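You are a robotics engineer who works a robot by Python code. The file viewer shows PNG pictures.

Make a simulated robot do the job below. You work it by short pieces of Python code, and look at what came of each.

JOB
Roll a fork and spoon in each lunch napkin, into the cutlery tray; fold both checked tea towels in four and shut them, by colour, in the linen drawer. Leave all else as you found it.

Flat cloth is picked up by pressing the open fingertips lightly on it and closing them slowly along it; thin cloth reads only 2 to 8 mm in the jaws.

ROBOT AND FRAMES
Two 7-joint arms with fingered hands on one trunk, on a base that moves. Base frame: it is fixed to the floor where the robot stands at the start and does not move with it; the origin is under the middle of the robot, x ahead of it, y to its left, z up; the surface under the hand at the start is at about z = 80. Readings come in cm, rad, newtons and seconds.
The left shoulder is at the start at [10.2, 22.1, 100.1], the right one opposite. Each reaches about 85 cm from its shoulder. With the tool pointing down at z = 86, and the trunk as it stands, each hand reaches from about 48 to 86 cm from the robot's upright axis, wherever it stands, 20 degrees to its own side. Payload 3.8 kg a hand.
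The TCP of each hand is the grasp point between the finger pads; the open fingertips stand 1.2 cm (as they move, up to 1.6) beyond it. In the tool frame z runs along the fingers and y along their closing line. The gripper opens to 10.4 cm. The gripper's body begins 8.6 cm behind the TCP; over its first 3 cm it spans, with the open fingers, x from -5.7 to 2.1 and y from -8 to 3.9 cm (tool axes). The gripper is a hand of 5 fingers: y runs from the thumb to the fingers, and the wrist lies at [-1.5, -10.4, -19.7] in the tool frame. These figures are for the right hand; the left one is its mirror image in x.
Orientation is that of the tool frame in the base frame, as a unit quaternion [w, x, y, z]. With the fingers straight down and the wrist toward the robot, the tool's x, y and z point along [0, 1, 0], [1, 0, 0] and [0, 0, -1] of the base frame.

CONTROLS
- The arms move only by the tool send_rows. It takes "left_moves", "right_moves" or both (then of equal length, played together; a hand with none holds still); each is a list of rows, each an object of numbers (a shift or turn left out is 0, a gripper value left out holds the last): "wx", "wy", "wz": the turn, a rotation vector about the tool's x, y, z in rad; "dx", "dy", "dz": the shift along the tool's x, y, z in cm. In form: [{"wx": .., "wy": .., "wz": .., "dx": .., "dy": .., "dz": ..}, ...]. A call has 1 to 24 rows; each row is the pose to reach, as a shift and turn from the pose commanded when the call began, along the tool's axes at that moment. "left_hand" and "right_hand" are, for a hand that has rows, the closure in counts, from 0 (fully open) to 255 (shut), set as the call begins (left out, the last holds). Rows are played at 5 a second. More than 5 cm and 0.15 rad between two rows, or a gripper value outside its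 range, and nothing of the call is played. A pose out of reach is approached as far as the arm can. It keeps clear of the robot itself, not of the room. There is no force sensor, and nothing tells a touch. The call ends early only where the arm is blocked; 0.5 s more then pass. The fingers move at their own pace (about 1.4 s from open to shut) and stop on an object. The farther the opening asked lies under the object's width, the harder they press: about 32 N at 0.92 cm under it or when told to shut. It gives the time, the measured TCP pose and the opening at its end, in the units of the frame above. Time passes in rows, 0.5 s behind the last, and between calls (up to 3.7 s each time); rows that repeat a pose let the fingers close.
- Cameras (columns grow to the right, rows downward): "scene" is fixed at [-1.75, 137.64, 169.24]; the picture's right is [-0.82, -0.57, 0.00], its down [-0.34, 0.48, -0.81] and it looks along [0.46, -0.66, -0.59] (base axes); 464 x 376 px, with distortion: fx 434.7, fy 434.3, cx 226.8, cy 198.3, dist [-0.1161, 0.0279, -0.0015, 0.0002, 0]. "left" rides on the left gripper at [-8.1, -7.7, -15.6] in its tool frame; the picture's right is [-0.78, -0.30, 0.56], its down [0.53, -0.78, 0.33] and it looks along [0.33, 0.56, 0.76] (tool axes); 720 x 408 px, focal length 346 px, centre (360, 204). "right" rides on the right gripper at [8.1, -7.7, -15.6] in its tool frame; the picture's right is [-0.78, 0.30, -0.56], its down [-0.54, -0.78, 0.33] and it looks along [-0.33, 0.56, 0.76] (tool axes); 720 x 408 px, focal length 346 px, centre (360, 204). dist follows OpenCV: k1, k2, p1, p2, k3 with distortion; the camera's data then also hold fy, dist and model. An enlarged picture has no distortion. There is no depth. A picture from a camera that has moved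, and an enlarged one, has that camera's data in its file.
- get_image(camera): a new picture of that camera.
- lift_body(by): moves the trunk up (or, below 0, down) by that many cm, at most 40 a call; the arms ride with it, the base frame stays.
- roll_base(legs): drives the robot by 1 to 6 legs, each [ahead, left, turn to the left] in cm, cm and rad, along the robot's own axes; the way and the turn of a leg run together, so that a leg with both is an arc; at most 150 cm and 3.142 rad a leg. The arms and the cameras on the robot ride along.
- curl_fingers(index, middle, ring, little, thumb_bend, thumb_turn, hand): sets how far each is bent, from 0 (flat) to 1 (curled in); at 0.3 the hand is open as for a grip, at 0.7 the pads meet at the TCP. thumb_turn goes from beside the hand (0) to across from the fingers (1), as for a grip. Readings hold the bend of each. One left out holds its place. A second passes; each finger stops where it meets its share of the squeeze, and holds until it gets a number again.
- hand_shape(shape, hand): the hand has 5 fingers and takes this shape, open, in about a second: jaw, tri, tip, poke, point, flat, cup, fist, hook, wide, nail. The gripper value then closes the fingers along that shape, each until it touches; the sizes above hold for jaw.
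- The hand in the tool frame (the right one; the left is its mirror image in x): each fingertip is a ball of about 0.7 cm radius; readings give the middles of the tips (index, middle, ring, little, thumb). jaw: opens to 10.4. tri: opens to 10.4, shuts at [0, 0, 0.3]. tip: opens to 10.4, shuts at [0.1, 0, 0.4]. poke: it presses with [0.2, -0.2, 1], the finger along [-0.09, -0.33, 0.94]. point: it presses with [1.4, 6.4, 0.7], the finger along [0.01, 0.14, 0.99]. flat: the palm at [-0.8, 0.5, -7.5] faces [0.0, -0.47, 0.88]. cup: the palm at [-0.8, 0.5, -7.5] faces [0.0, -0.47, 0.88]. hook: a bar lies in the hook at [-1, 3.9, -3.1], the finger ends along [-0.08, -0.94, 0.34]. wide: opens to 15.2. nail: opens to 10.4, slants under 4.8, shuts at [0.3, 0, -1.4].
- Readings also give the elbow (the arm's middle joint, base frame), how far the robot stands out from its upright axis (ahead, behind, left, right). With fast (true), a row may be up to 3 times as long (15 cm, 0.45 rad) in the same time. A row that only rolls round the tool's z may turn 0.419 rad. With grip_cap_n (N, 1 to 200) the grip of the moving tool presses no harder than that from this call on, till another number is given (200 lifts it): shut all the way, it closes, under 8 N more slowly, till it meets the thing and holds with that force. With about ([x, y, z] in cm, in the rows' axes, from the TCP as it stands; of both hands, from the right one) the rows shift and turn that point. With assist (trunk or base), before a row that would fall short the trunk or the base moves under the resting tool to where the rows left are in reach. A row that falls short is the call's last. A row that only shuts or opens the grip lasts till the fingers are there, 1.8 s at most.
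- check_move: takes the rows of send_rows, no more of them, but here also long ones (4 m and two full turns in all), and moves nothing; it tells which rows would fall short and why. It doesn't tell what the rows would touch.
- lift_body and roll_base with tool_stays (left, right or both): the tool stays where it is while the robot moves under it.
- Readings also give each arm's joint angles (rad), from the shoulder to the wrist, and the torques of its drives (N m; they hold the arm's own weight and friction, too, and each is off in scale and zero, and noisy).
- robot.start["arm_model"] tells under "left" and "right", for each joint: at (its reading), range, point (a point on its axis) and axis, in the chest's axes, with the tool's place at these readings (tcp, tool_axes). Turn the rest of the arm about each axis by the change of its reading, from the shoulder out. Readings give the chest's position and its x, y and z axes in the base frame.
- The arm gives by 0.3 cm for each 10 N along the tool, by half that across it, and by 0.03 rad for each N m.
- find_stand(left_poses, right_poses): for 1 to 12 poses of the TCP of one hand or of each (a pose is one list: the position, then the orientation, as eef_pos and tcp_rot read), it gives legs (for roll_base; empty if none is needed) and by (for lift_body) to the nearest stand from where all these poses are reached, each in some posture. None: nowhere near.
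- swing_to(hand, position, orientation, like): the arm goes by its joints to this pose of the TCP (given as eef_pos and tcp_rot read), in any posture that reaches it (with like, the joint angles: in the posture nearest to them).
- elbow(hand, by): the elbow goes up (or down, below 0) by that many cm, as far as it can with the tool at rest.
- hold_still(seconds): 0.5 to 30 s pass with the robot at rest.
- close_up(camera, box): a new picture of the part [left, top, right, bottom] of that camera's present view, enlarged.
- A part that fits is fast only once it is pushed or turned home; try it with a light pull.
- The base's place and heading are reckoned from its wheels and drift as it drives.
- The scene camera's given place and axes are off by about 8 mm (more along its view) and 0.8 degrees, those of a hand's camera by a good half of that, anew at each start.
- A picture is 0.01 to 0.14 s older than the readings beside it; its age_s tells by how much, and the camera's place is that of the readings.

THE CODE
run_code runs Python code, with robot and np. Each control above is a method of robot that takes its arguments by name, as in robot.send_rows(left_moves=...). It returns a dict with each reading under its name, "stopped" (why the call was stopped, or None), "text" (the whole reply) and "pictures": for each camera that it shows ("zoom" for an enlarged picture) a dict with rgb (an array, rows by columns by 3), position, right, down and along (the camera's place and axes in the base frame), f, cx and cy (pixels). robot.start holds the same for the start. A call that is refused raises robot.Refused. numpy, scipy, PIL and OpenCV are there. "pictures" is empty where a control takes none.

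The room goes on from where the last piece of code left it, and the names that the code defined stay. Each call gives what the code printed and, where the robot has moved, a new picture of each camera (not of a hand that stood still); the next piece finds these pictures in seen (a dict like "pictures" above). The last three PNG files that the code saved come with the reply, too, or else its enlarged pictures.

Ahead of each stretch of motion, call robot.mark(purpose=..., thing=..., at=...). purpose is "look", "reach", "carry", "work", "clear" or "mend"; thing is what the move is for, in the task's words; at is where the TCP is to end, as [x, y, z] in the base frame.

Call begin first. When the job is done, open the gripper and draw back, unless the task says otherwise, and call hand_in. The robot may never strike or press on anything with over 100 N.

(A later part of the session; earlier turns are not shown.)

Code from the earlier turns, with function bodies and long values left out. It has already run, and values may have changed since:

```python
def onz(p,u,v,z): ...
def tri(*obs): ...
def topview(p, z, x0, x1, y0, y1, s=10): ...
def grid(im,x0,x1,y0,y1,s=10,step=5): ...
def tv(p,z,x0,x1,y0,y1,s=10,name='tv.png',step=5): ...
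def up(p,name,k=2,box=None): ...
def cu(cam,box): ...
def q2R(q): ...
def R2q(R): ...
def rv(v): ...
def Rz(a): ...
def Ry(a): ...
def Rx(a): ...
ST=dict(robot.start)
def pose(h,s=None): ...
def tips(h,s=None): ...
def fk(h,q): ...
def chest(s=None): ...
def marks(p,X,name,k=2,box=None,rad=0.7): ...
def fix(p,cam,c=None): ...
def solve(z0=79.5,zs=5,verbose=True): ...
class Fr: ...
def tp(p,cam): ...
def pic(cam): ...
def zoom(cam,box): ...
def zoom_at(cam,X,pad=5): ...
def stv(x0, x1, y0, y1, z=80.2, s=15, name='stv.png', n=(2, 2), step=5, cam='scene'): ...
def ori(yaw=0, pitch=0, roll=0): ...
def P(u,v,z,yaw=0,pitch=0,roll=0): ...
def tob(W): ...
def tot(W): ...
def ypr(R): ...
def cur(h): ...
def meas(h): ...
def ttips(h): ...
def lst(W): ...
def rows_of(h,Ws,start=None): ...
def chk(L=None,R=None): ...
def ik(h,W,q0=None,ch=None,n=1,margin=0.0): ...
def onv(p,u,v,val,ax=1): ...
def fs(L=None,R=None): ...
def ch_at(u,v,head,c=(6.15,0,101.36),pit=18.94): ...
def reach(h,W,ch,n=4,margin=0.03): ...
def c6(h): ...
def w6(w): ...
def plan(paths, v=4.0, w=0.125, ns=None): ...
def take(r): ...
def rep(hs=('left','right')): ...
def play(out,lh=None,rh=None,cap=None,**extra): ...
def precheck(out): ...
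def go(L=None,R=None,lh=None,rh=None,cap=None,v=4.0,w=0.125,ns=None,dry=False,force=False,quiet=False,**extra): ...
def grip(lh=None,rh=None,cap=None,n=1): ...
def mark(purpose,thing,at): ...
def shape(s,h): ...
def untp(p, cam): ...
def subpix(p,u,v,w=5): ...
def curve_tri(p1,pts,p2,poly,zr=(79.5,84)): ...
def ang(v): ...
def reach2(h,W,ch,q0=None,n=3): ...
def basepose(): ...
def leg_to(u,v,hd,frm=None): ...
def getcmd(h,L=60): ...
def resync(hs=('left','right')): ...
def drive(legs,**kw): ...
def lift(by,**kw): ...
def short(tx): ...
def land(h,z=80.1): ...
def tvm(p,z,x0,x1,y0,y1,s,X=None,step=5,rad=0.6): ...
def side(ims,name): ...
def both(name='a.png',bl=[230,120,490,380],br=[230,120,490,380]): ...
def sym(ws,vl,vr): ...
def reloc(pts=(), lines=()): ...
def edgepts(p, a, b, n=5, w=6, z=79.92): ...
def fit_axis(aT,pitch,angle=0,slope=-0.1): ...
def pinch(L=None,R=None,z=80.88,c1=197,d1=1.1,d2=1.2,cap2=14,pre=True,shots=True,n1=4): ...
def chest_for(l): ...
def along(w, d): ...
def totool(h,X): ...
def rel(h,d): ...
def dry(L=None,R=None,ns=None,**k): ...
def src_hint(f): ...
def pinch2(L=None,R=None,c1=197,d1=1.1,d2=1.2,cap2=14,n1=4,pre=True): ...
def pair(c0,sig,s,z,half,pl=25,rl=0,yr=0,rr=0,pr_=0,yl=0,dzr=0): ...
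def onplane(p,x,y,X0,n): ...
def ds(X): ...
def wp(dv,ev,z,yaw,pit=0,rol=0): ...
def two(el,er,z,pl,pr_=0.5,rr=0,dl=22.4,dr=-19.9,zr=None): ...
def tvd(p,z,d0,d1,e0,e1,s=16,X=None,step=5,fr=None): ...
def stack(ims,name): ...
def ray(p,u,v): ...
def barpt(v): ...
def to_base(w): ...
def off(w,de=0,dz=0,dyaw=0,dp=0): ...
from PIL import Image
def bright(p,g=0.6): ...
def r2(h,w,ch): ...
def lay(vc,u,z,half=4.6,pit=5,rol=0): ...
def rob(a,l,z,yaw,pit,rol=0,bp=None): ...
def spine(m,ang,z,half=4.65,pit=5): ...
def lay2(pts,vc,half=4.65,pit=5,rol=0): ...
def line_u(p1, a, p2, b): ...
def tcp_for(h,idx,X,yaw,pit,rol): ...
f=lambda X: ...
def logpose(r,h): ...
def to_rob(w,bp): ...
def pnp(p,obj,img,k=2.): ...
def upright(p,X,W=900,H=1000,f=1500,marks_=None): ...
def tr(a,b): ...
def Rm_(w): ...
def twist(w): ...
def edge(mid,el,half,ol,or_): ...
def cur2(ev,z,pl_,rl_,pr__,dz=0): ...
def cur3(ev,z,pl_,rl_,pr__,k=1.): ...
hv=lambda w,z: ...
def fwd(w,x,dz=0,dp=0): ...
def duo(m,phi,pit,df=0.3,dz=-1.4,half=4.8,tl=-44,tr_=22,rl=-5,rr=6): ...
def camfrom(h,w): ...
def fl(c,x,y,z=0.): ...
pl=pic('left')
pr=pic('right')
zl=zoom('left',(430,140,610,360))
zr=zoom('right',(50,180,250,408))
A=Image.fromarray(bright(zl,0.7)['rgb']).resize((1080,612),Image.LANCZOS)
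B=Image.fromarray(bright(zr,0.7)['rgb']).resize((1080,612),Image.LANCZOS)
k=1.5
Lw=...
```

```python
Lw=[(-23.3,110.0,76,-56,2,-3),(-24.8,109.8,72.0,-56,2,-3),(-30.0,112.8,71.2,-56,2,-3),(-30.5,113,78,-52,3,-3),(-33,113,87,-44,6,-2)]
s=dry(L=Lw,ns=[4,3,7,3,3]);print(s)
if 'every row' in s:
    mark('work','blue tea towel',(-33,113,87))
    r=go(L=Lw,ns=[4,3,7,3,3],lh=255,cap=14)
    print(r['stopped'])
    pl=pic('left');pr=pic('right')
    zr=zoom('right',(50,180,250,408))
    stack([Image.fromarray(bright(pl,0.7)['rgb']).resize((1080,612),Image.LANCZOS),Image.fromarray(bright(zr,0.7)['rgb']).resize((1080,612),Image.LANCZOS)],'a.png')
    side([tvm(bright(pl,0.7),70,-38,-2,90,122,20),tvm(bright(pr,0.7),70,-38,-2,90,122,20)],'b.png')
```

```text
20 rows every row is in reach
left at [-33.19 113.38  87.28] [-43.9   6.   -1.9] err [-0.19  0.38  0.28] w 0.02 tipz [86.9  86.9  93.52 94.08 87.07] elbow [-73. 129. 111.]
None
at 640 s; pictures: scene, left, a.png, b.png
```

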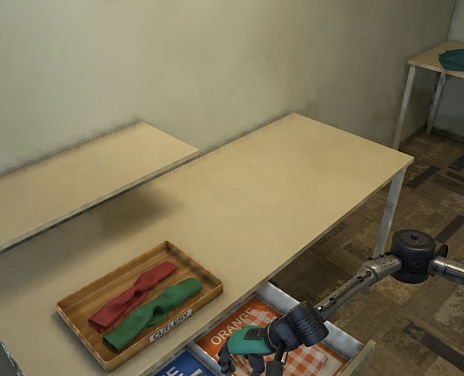

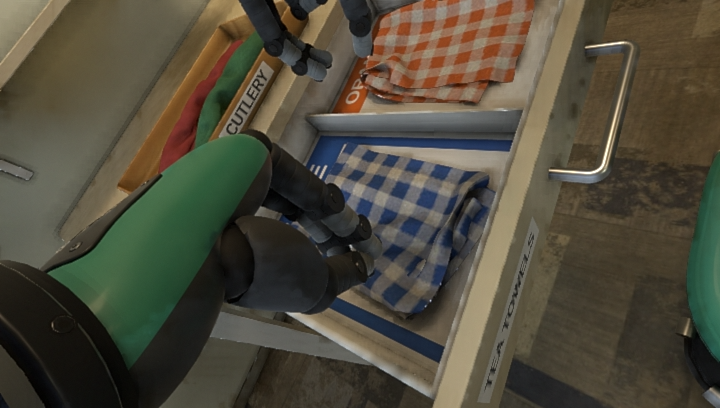

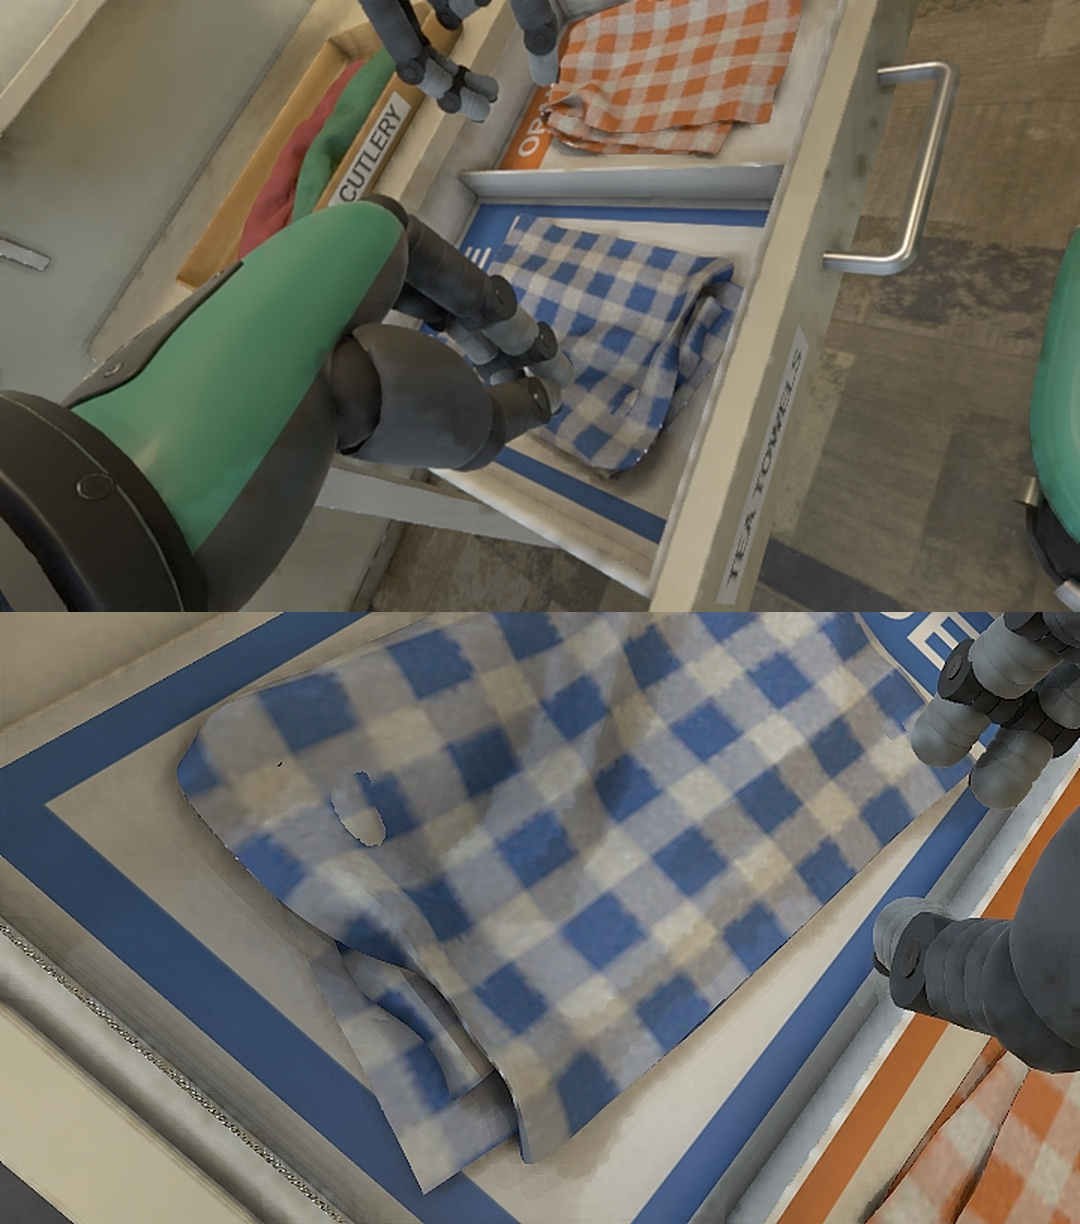

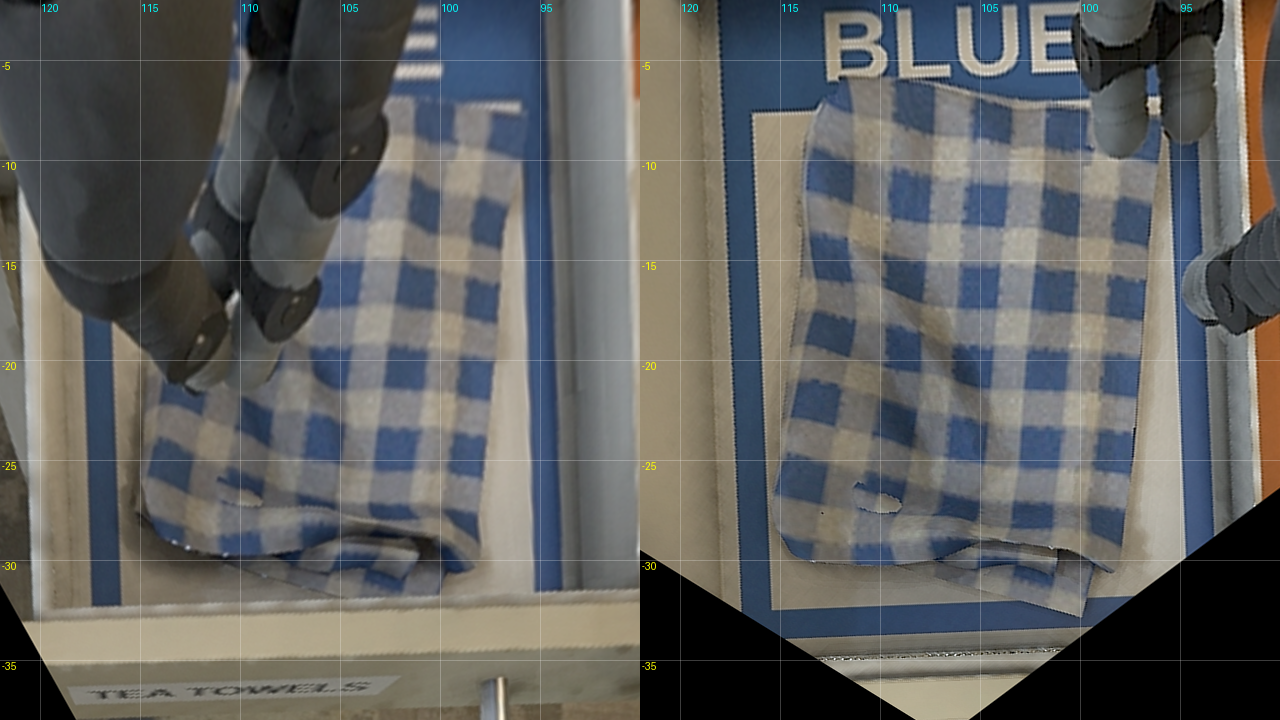

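```python
Rf=(-29,70,97,45,8,0)
def lerp(a,b,t): return tuple(np.array(a,float)*(1-t)+np.array(b,float)*t)
R0=(-23,98,88,20,2,6)
for pit in (22,30,38):
    Lw=[(-39.5,111.5,84,-30,pit*0.6,0),(-41.3,107.5,72.5,-15,pit,0),(-39,106.5,71.6,-12,pit+2,0),(-22,106.6,71.5,-8,40,0),(-8,107,71.5,-5,45,0)]
    Rw=[lerp(R0,Rf,0.35),lerp(R0,Rf,0.8),Rf,Rf,Rf]
    print(pit,dry(L=Lw,R=Rw,ns=[4,5,3,9,8]))
# measure the front panel from the present left picture
print(onz(pl,700/1.5,480/1.5,76.8),onz(pl,745/1.5,450/1.5,76.8))
X=[(-37,v,z) for v in (100,106,112) for z in (76.8,71.5,66.5)]
marks(bright(pl,0.7),np.array(X),'a.png',k=2,rad=0.4)
```

```text
22 29 rows left hand would fall short: row 4, 5, 6, 7 (row 4: joint 4 at its end (1 is at the shoulder); short by 1.5 cm and 0.052 rad; another posture of the arm reaches the last pose; with assist the robot looks for a place from which the rows are in reach)
30 29 rows left hand would fall short: row 4, 5, 7, 8, 9, 10, 11, 12, 13, 14, 15, 16, 17, 18, 19, 20, 21, 22, 23, 24 (row 4: joint 4 at its end (1 is at the shoulder); short by 0.7 cm and 0.035 rad; another posture of the arm reaches the last pose; with assist the robot looks for a place from which the rows are in reach)
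38 29 rows left hand would fall short: row 7, 8, 9, 10, 11, 12, 13, 14, 15, 16, 17, 18, 19, 20, 21, 22, 23, 24 (row 7: joint 2, 3 at its end (1 is at the shoulder); short by 2.3 cm and 0.052 rad; another posture of the arm reaches the last pose; with assist the robot looks for a place from which the rows are in reach)
[-35.93 113.25  76.8 ] [-37.41 111.18  76.8 ]
at 640 s; pictures: scene, a.png
```

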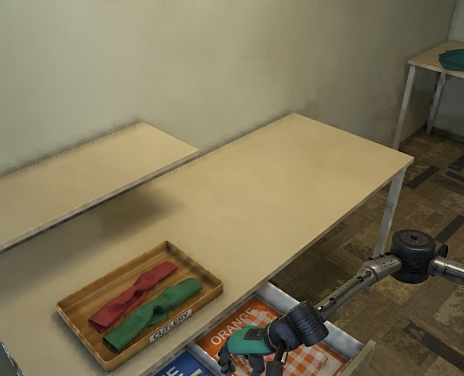

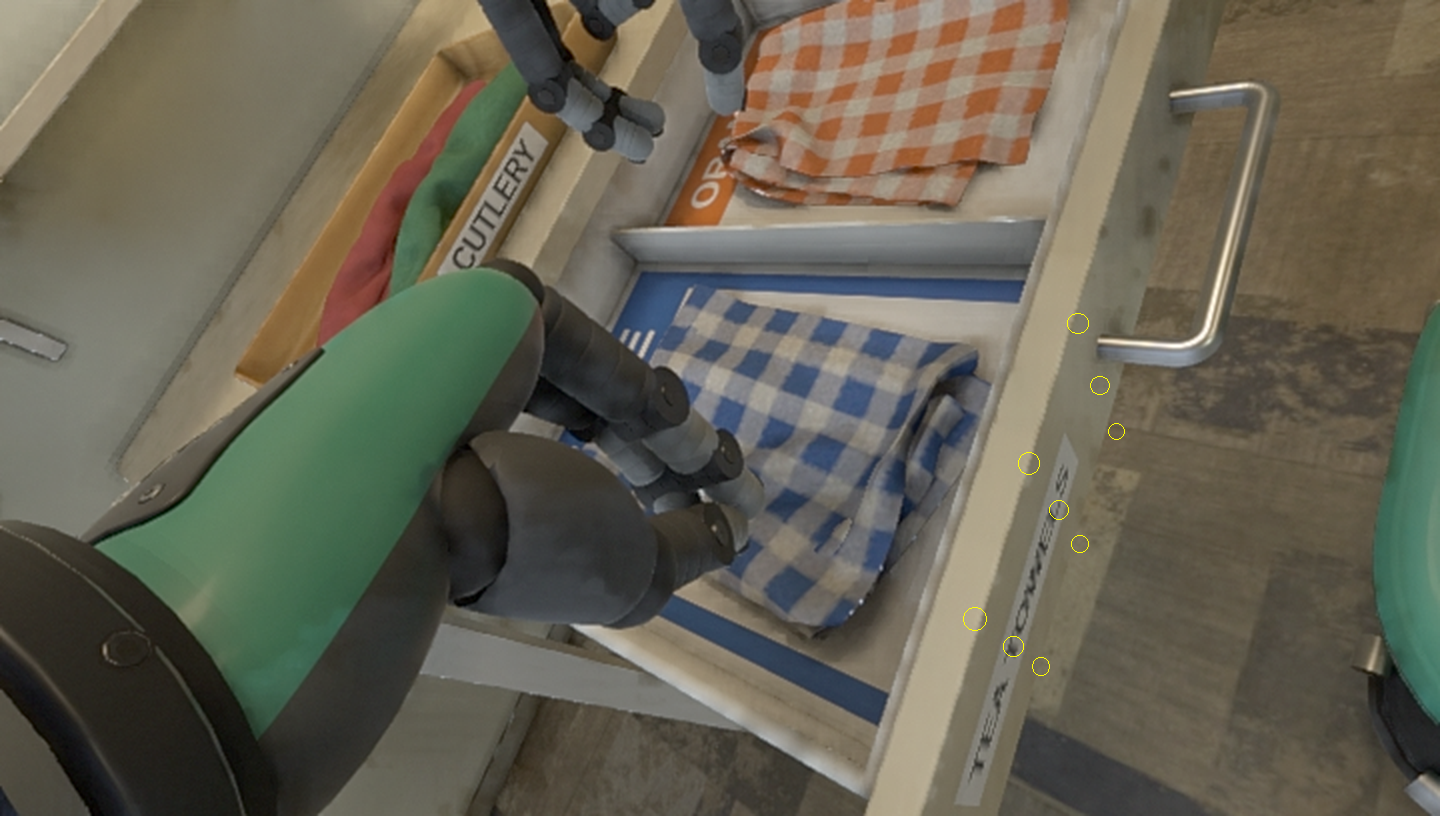

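```python
res=[]
for v0 in (108,112):
  for yaw in (-45,-35,-25):
    for pit in (15,25):
        Lw=[(-39.3,v0+3,82,(yaw-44)/2,(pit+6)/2,0),(-41.2,v0,73,yaw,pit,0),(-39,v0,72,yaw,pit,0),(-22,v0,72,yaw*0.6,30,0),(-8,v0+0.3,72,yaw*0.3,42,0)]
        s=dry(L=Lw,ns=[3,4,2,8,7])
        print(v0,yaw,pit,s[:150])
```

```text
108 -45 15 24 rows left hand would fall short: row 14, 15, 16, 17, 18, 19, 20, 21, 22, 23, 24 (row 14: joint 3, 5 at its end (1 is at the shoulder); short by 1.0
108 -45 25 24 rows left hand would fall short: row 13, 14, 15, 16, 17, 18, 19, 20, 21, 22, 23, 24 (row 13: joint 3, 5 at its end (1 is at the shoulder); short by
108 -35 15 24 rows every row is in reach
108 -35 25 24 rows left hand would fall short: row 12, 13, 14, 15, 16, 17, 18, 19, 20, 21, 22, 23, 24 (row 12: joint 3, 5 at its end (1 is at the shoulder); shor
108 -25 15 24 rows every row is in reach
108 -25 25 24 rows left hand would fall short: row 9, 10, 11, 12, 13, 14, 15, 16, 17, 18, 19, 20, 21, 22, 23, 24 (row 9: joint 3, 5 at its end (1 is at the shoul
112 -45 15 24 rows left hand would fall short: row 15, 16, 17, 18, 19, 20, 21, 22, 23, 24 (row 15: joint 3, 5 at its end (1 is at the shoulder); short by 2.5 cm 
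112 -45 25 24 rows left hand would fall short: row 13, 14, 15, 16, 17, 18, 19, 20, 21, 22, 23, 24 (row 13: joint 3, 5 at its end (1 is at the shoulder); short by
112 -35 15 24 rows left hand would fall short: row 15, 16, 17, 18, 19, 20, 21, 22, 23, 24 (row 15: joint 3, 5 at its end (1 is at the shoulder); short by 2.5 cm 
112 -35 25 24 rows left hand would fall short: row 13, 14, 15, 16, 17, 18, 19, 20, 21, 22, 23, 24 (row 13: joint 3, 5 at its end (1 is at the shoulder); short by
112 -25 15 24 rows every row is in reach
112 -25 25 24 rows left hand would fall short: row 12, 13, 14, 15, 16, 17, 18, 19, 20, 21, 22, 23, 24 (row 12: joint 3, 5 at its end (1 is at the shoulder); shor
at 640 s; pictures: scene
```

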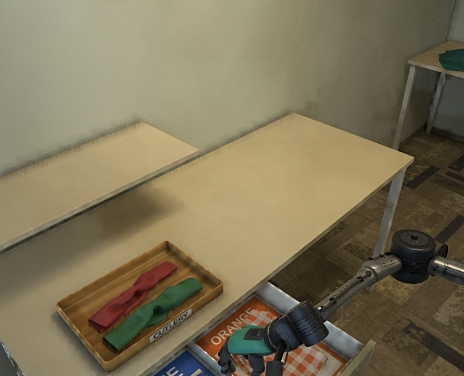

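```python
La=[(-39.8,111,82.5,-34,10,0),(-41.6,108,72.6,-25,15,0)]
Lp=[(-38.8,108,72,-25,16,0),(-22,108,72,-15,30,0),(-7.5,108.3,72,-7,42,0)]
s=dry(L=La+Lp,ns=[4,4,3,7,6]);print(s)
Ra=[lerp(R0,Rf,0.5),Rf]
s2=dry(L=La,R=Ra,ns=[4,4]);print(s2)
if 'every row' in s and 'every row' in s2:
    mark('reach','linen drawer',La[-1])
    r=go(L=La,R=Ra,ns=[4,4],rh=0)
    print(r['stopped'])
    print(dry(L=Lp,ns=[4,8,8]))
```

```text
24 rows every row is in reach
8 rows every row is in reach
left at [-41.98 107.98  72.4 ] [-25.1  14.8   0.3] err [-0.38 -0.02 -0.2 ] w 0.02 tipz [72.15 72.17 78.73 79.13 72.22] elbow [-71. 129. 114.]
right at [-29.05  69.85  96.86] [45.1  7.8 -0.2] err [-0.05 -0.15 -0.14] w 10.24 tipz [ 97.42  97.3  102.27 102.98  95.83] elbow [-51.  31. 108.]
None
20 rows every row is in reach
at 642 s; pictures: scene, right, left
```

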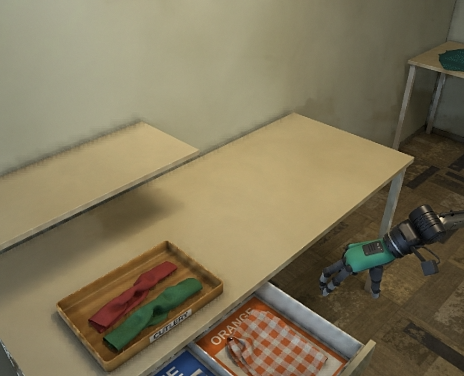

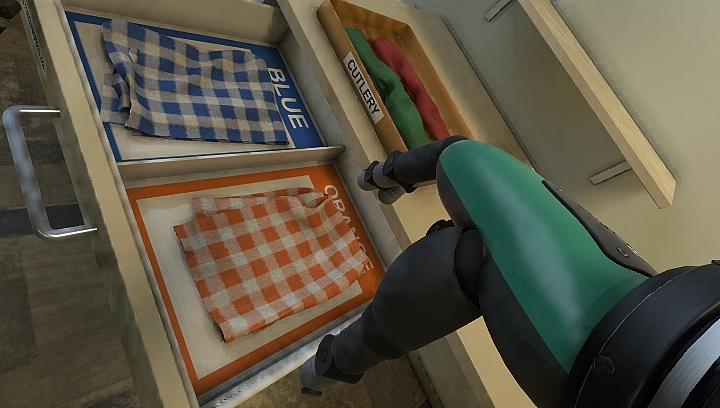

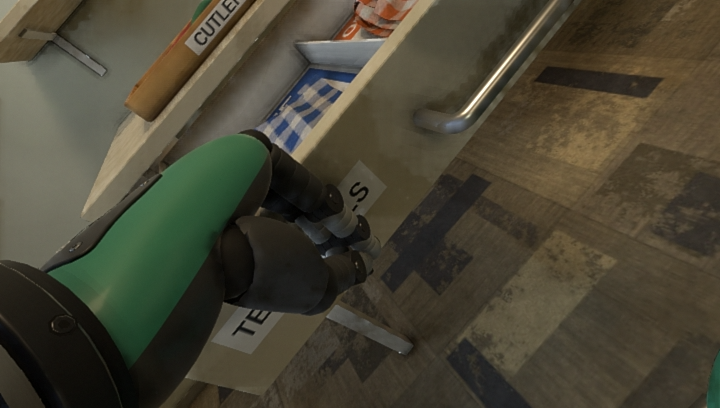

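```python
pr=pic('right')
z1=zoom('right',(60,0,400,192)); z2=zoom('right',(100,160,420,360))
stack([Image.fromarray(bright(z1,0.7)['rgb']).resize((1080,612),Image.LANCZOS),Image.fromarray(bright(z2,0.7)['rgb']).resize((1080,612),Image.LANCZOS)],'a.png')
tvm(bright(pr,0.7),69.7,-40,2,60,122,18).save('b.png')
```

```text
at 642 s; pictures: a.png, b.png
```

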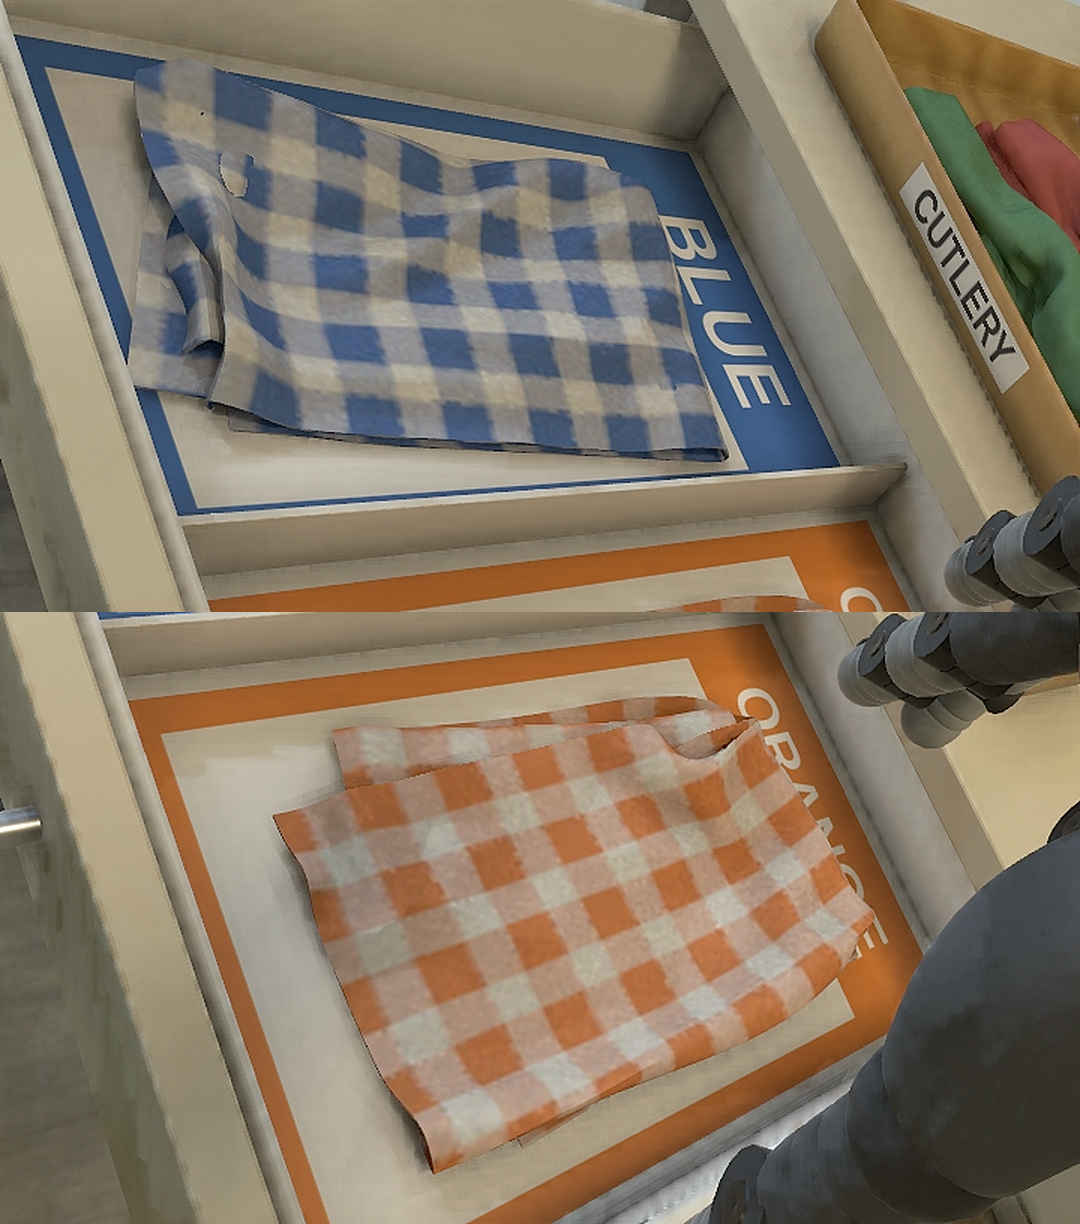

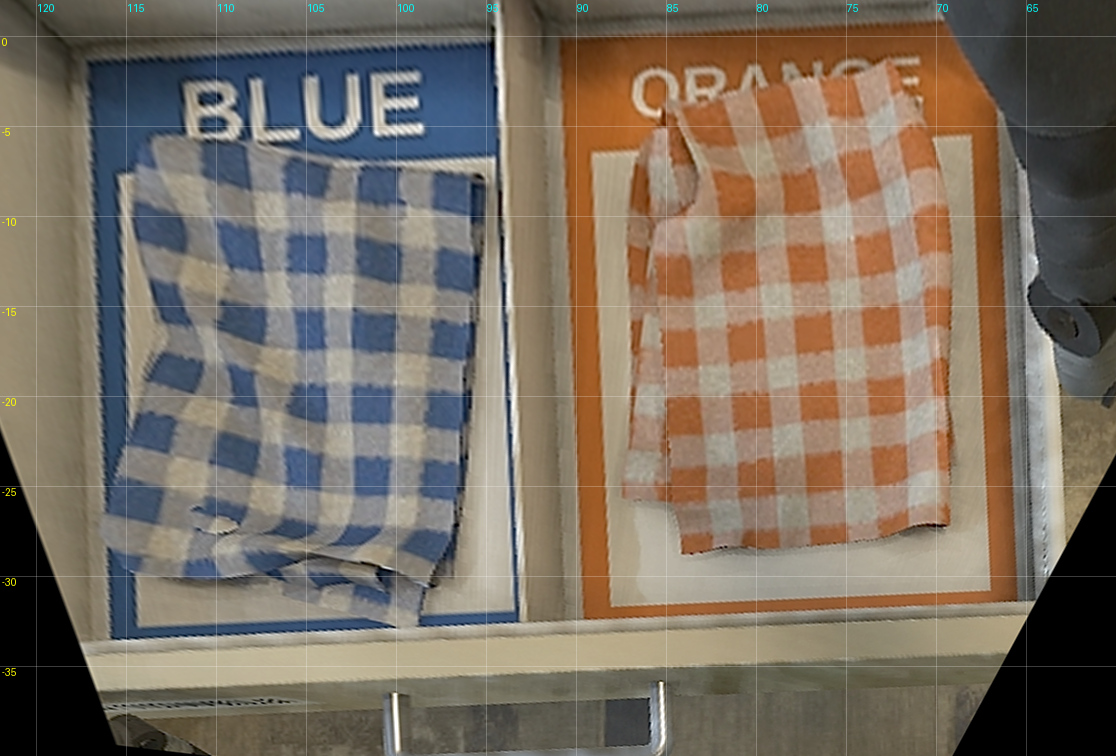

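```python
Lp=[(-38.3,108,72,-25,16,0),(-22,108,72,-15,30,0),(-10,108.3,72,-8,40,0),(-7.5,108.3,72,-7,42,0)]
s=dry(L=Lp,ns=[5,9,7,3]);print(s)
if 'every row' in s:
    mark('work','linen drawer',Lp[-1])
    r=go(L=Lp,ns=[5,9,7,3])
    print(r['stopped'])
    print(np.round(ST['left_joint torques'],1))
    pr=pic('right');up(bright(pr,0.7),'a.png',1.6)
```

```text
24 rows every row is in reach
left at [ -7.7  108.46  72.01] [-7.  42.  -0.1] err [-0.2   0.16  0.01] w 0.02 tipz [72.04 71.86 76.63 76.85 71.61] elbow [-54. 125.  97.]
None
[18.   8.5  5.9  2.3 -0.4  1.  -0.2]
at 647 s; pictures: scene, left, a.png
```

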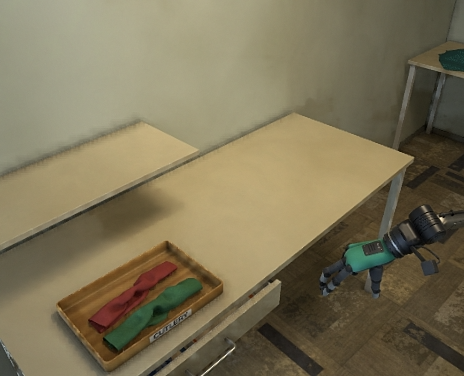

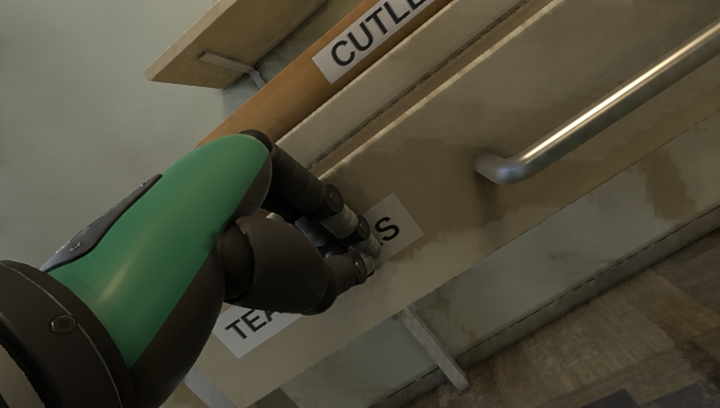

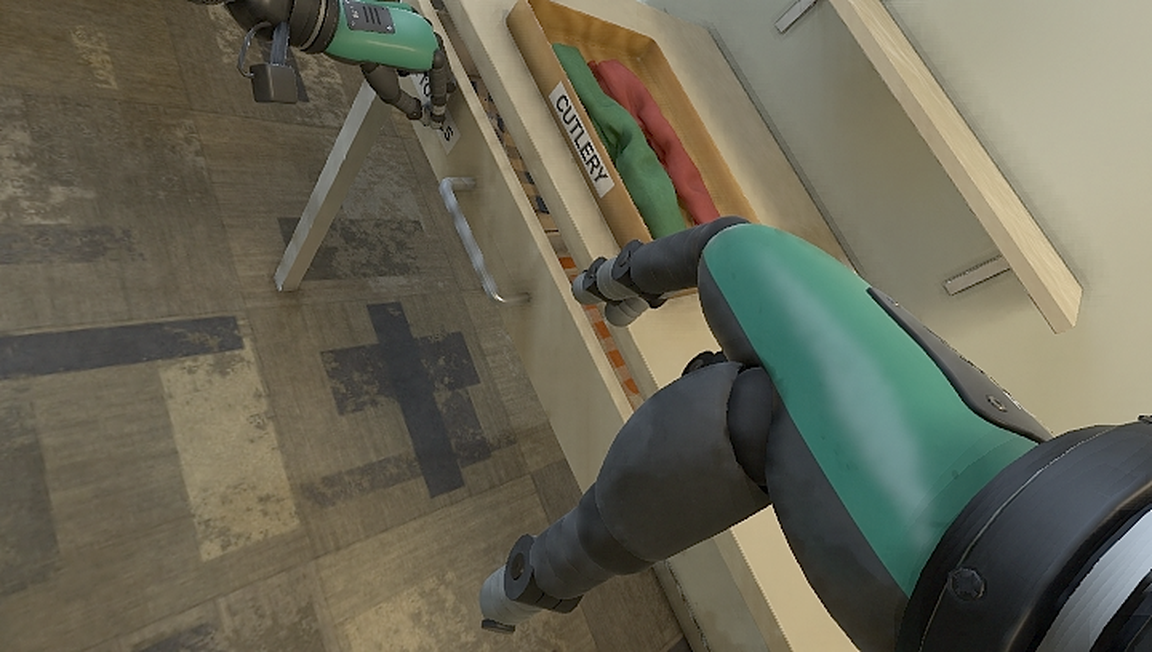

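```python
ps=pic('scene'); p0=robot.start['pictures']['scene']['rgb']
box=(150,260,300,376)
A=Image.fromarray(p0).crop(box).resize((750,580),Image.LANCZOS);B=Image.fromarray(ps['rgb']).crop(box).resize((750,580),Image.LANCZOS)
side([A,B],'a.png')
zr=zoom('right',(250,40,470,260))
side([tvm(bright(zr,0.7),76.8,-12,4,80,112,24,step=2),tvm(bright(zr,0.7),79.9,-12,4,80,112,24,step=2)],'b.png')
```

```text
at 647 s; pictures: a.png, b.png
```

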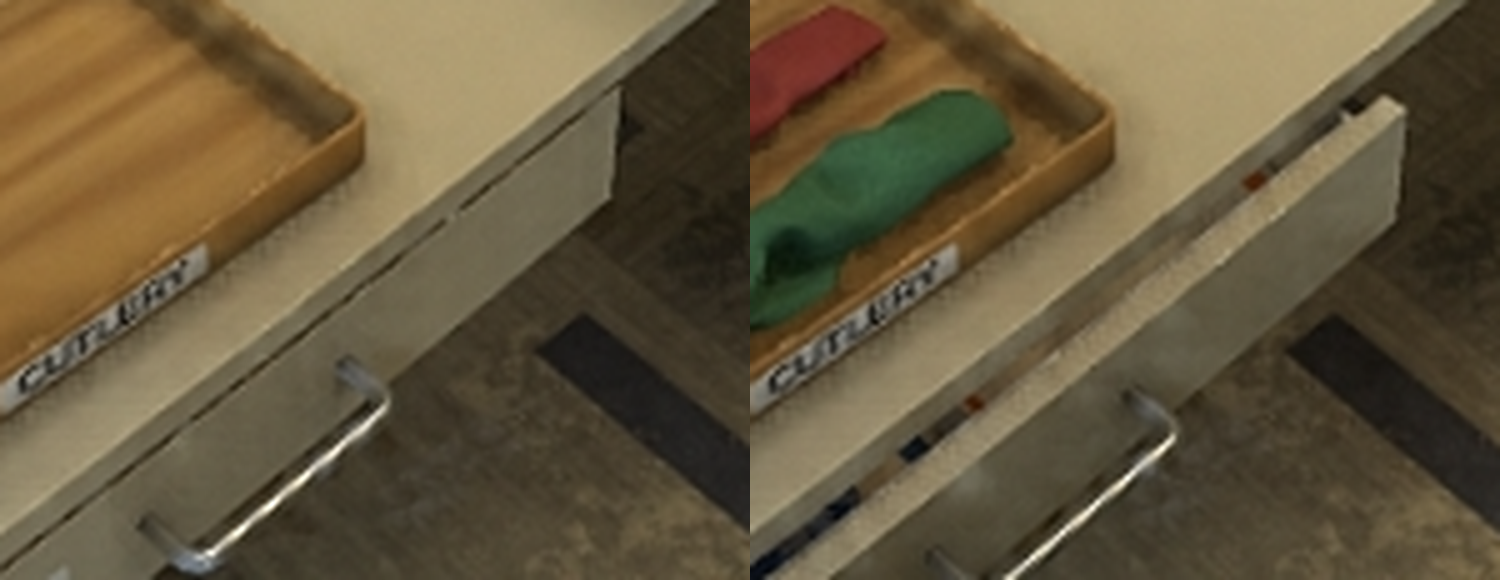

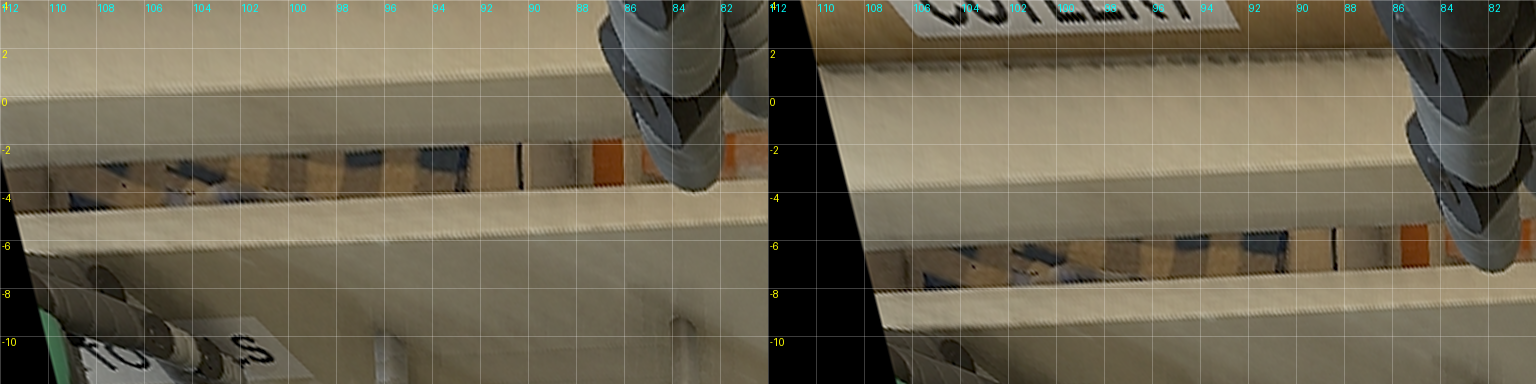

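```python
def sp(x,y): return (150+x/5-0.5,260+y/5-0.5)
for a,b,z in [((347,367),(383,398),71.9),((620,88),(656,110),76.8),((610,197),(646,218),67),((388,402),(425,435),71.9)]:
    X0=onz(ps,*sp(*a),z);X1=onz(ps,*sp(*b),z);print(np.round(X0,1),np.round(X1,1),np.round(X0-X1,2))
print(np.round(ttips('left'),1))
```

```text
[-0.1 83.8 71.9] [-2.9 83.9 71.9] [ 2.84 -0.07 -0.  ]
[ 0.1 61.1 76.8] [-2.5 61.  76.8] [2.65 0.09 0.  ]
[ 0.3 60.9 67. ] [-2.3 60.7 67. ] [2.68 0.24 0.  ]
[-3.3 83.9 71.9] [-6.2 84.  71.9] [ 2.88 -0.13  0.  ]
[[ -7.2 107.6  72. ]
 [ -7.6 109.3  71.9]
 [-12.2 111.5  76.6]
 [-12.4 112.7  76.9]
 [ -7.8 108.3  71.6]]
at 647 s; pictures: none, as the robot has not moved
```

```python
Lq=[(-5.2,108.35,72,-7,42,0),(-4.1,108.4,72,-7,42,0)]
s=dry(L=Lq,ns=[3,4]);print(s)
if 'every row' in s:
    mark('work','linen drawer',Lq[-1])
    r=go(L=Lq,ns=[3,4])
    print(r['stopped'],np.round(ST['left_joint torques'],1))
    ps=pic('scene')
    A=Image.fromarray(p0).crop(box).resize((750,580),Image.LANCZOS);B=Image.fromarray(ps['rgb']).crop(box).resize((750,580),Image.LANCZOS)
    side([A,B],'a.png')
    zr=zoom('right',(250,40,470,260));up(bright(zr,0.7),'b.png',1.6)
```

```text
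7 rows every row is in reach
left at [ -4.56 108.45  72.15] [-6.8 42.4  0.1] err [-0.46  0.05  0.15] w 0.02 tipz [71.99 71.78 76.74 76.97 71.74] elbow [-52. 124.  96.]
None [21.7  6.   6.5  0.5 -0.4  1.1 -0.2]
at 650 s; pictures: scene, left, a.png, b.png
```

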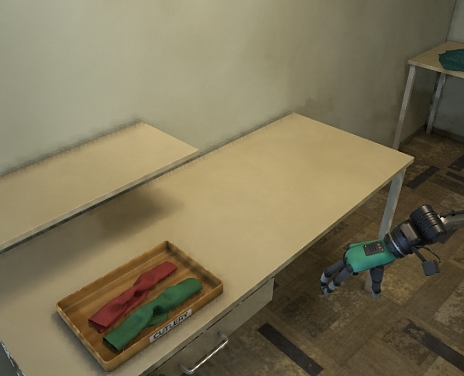

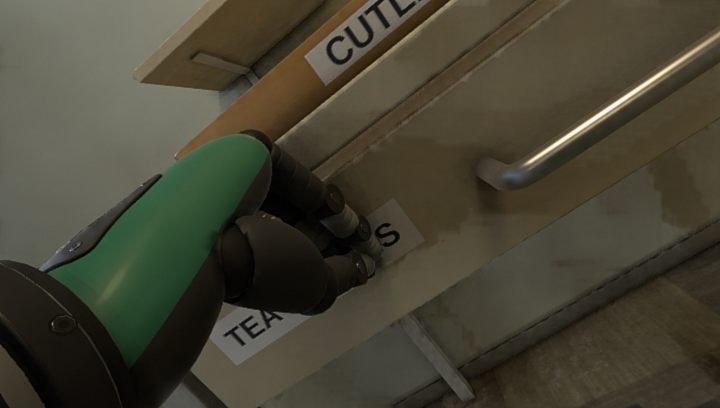

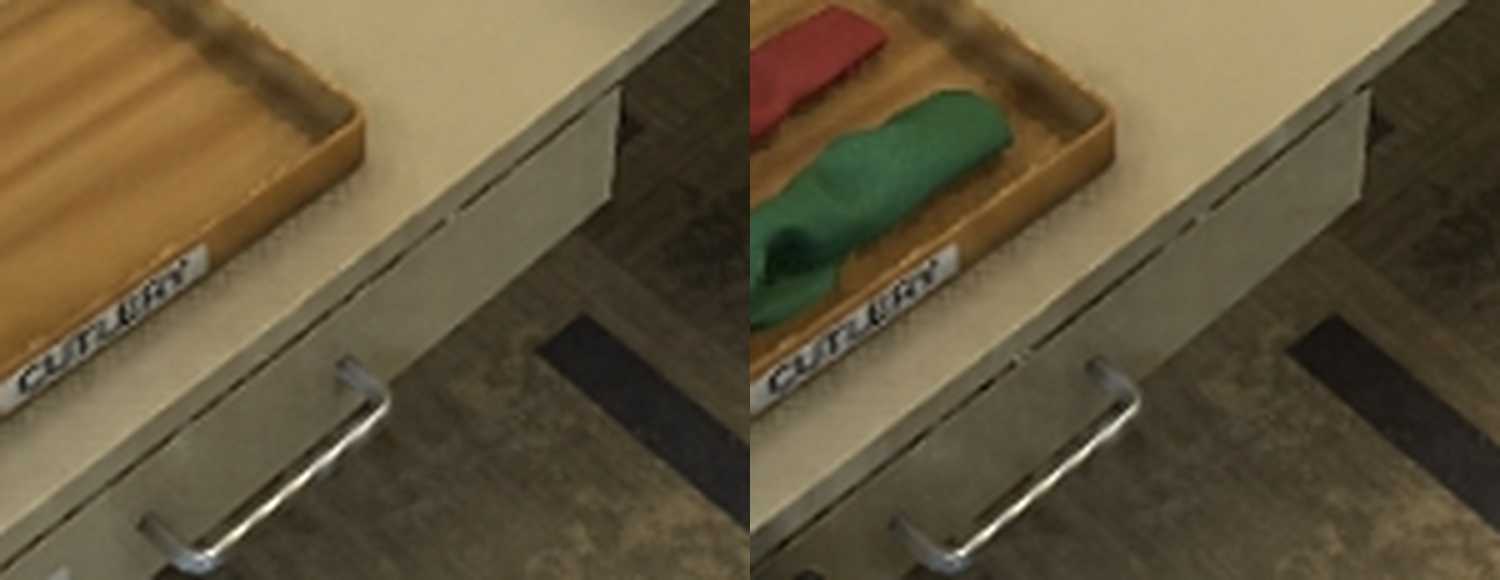

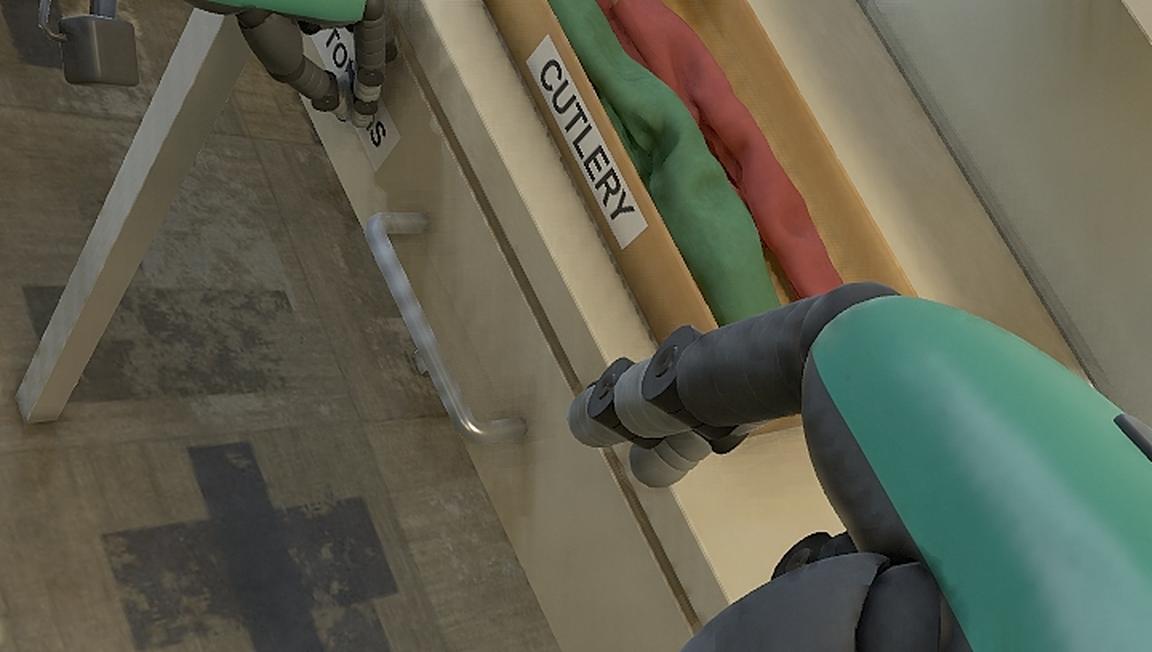

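```python
Lb=[(-13,108.5,73.5,-9,38,0),(-21,109.5,82,-20,26,0),(-25,110,92,-30,16,0)]
s=dry(L=Lb,ns=[3,3,3]);print(s)
if 'every row' in s:
    mark('clear','linen drawer',Lb[-1])
    r=go(L=Lb,ns=[3,3,3],lh=0)
    print(r['stopped'])
    ps=pic('scene')
    side([Image.fromarray(p0).resize((812,658),Image.LANCZOS),Image.fromarray(ps['rgb']).resize((812,658),Image.LANCZOS)],'a.png')
    A=Image.fromarray(p0).crop(box).resize((750,580),Image.LANCZOS);B=Image.fromarray(ps['rgb']).crop(box).resize((750,580),Image.LANCZOS)
    side([A,B],'b.png')
    zs=zoom('scene',(50,235,230,376));up(bright(zs,0.8),'c.png',2)
```

```text
9 rows every row is in reach
left at [-25.06 109.97  91.92] [-29.8  16.1  -0.1] err [-0.06 -0.03 -0.08] w 10.24 tipz [93.28 93.21 96.99 97.63 90.13] elbow [-67. 126. 122.]
None
at 654 s; pictures: scene, left, a.png, b.png, c.png
```

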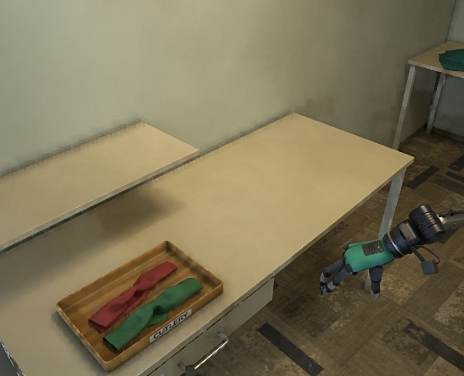

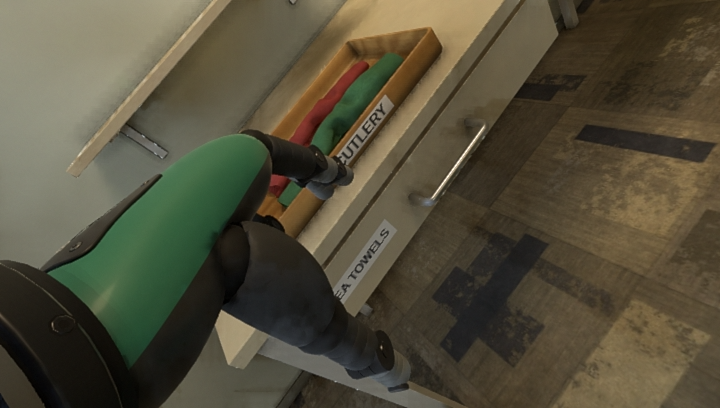

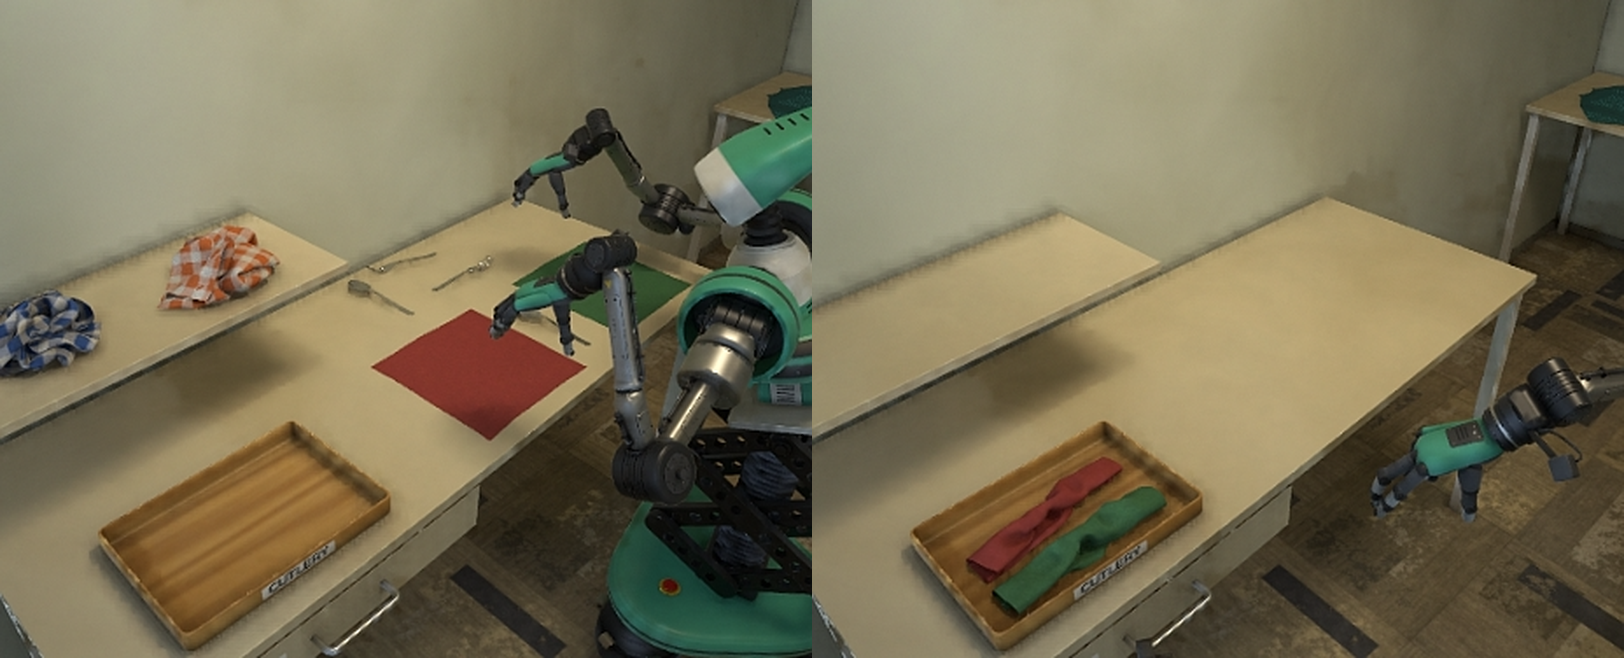

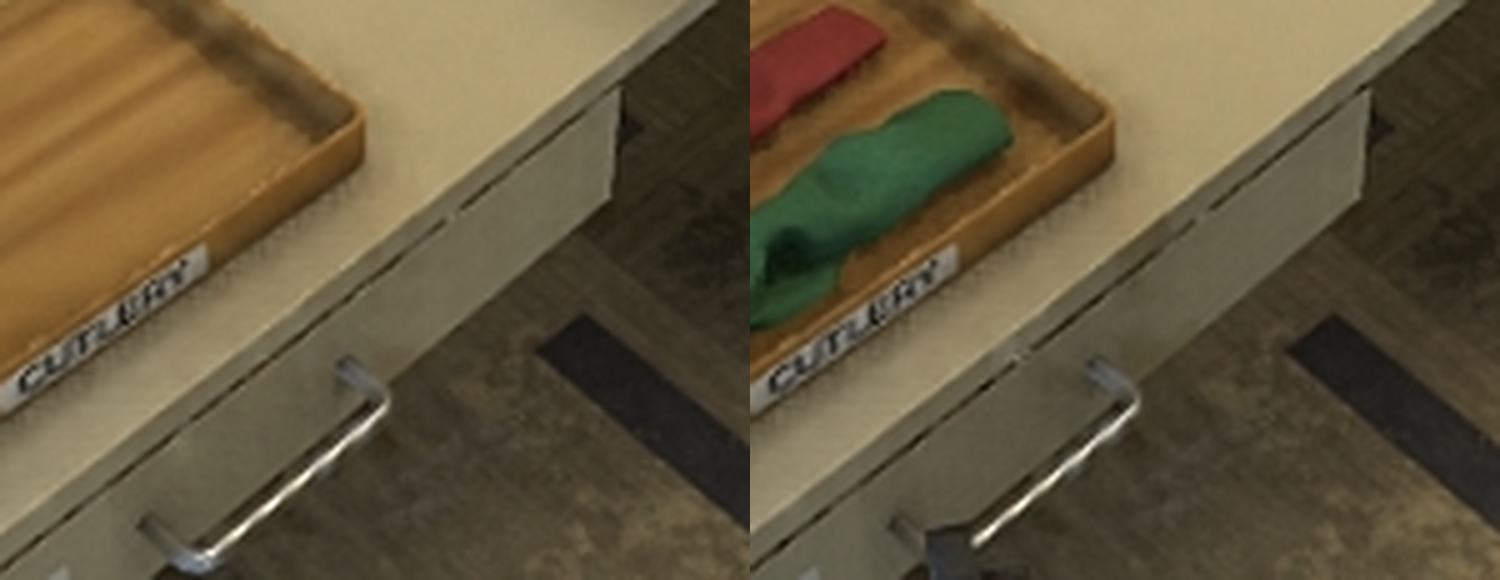

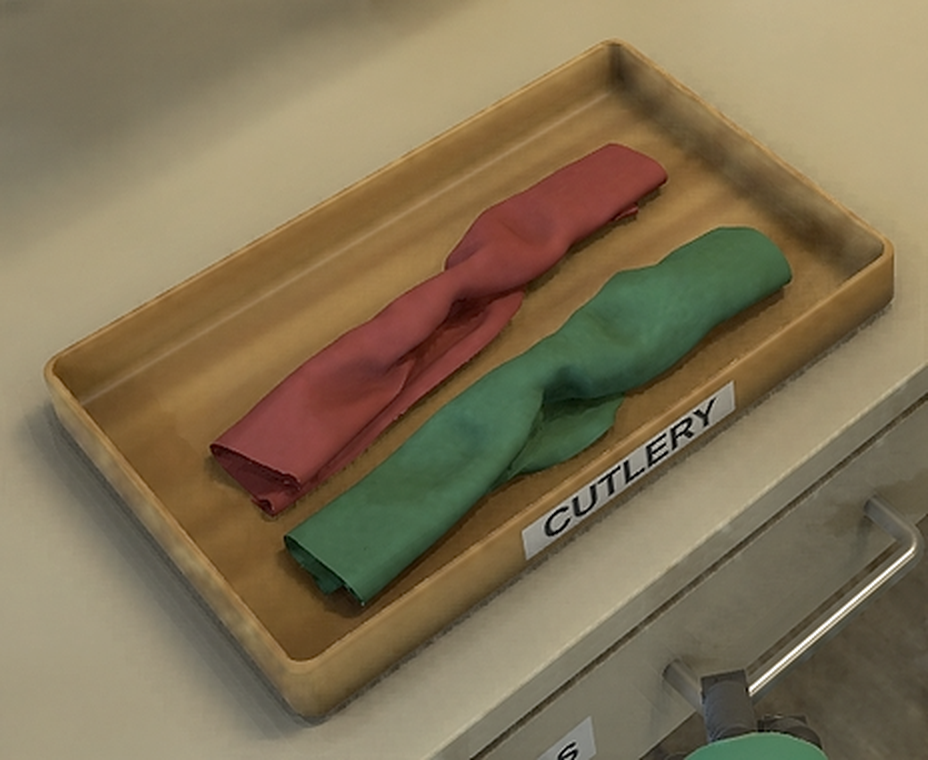

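Request:
hand_in()

```text
Handed in.
```

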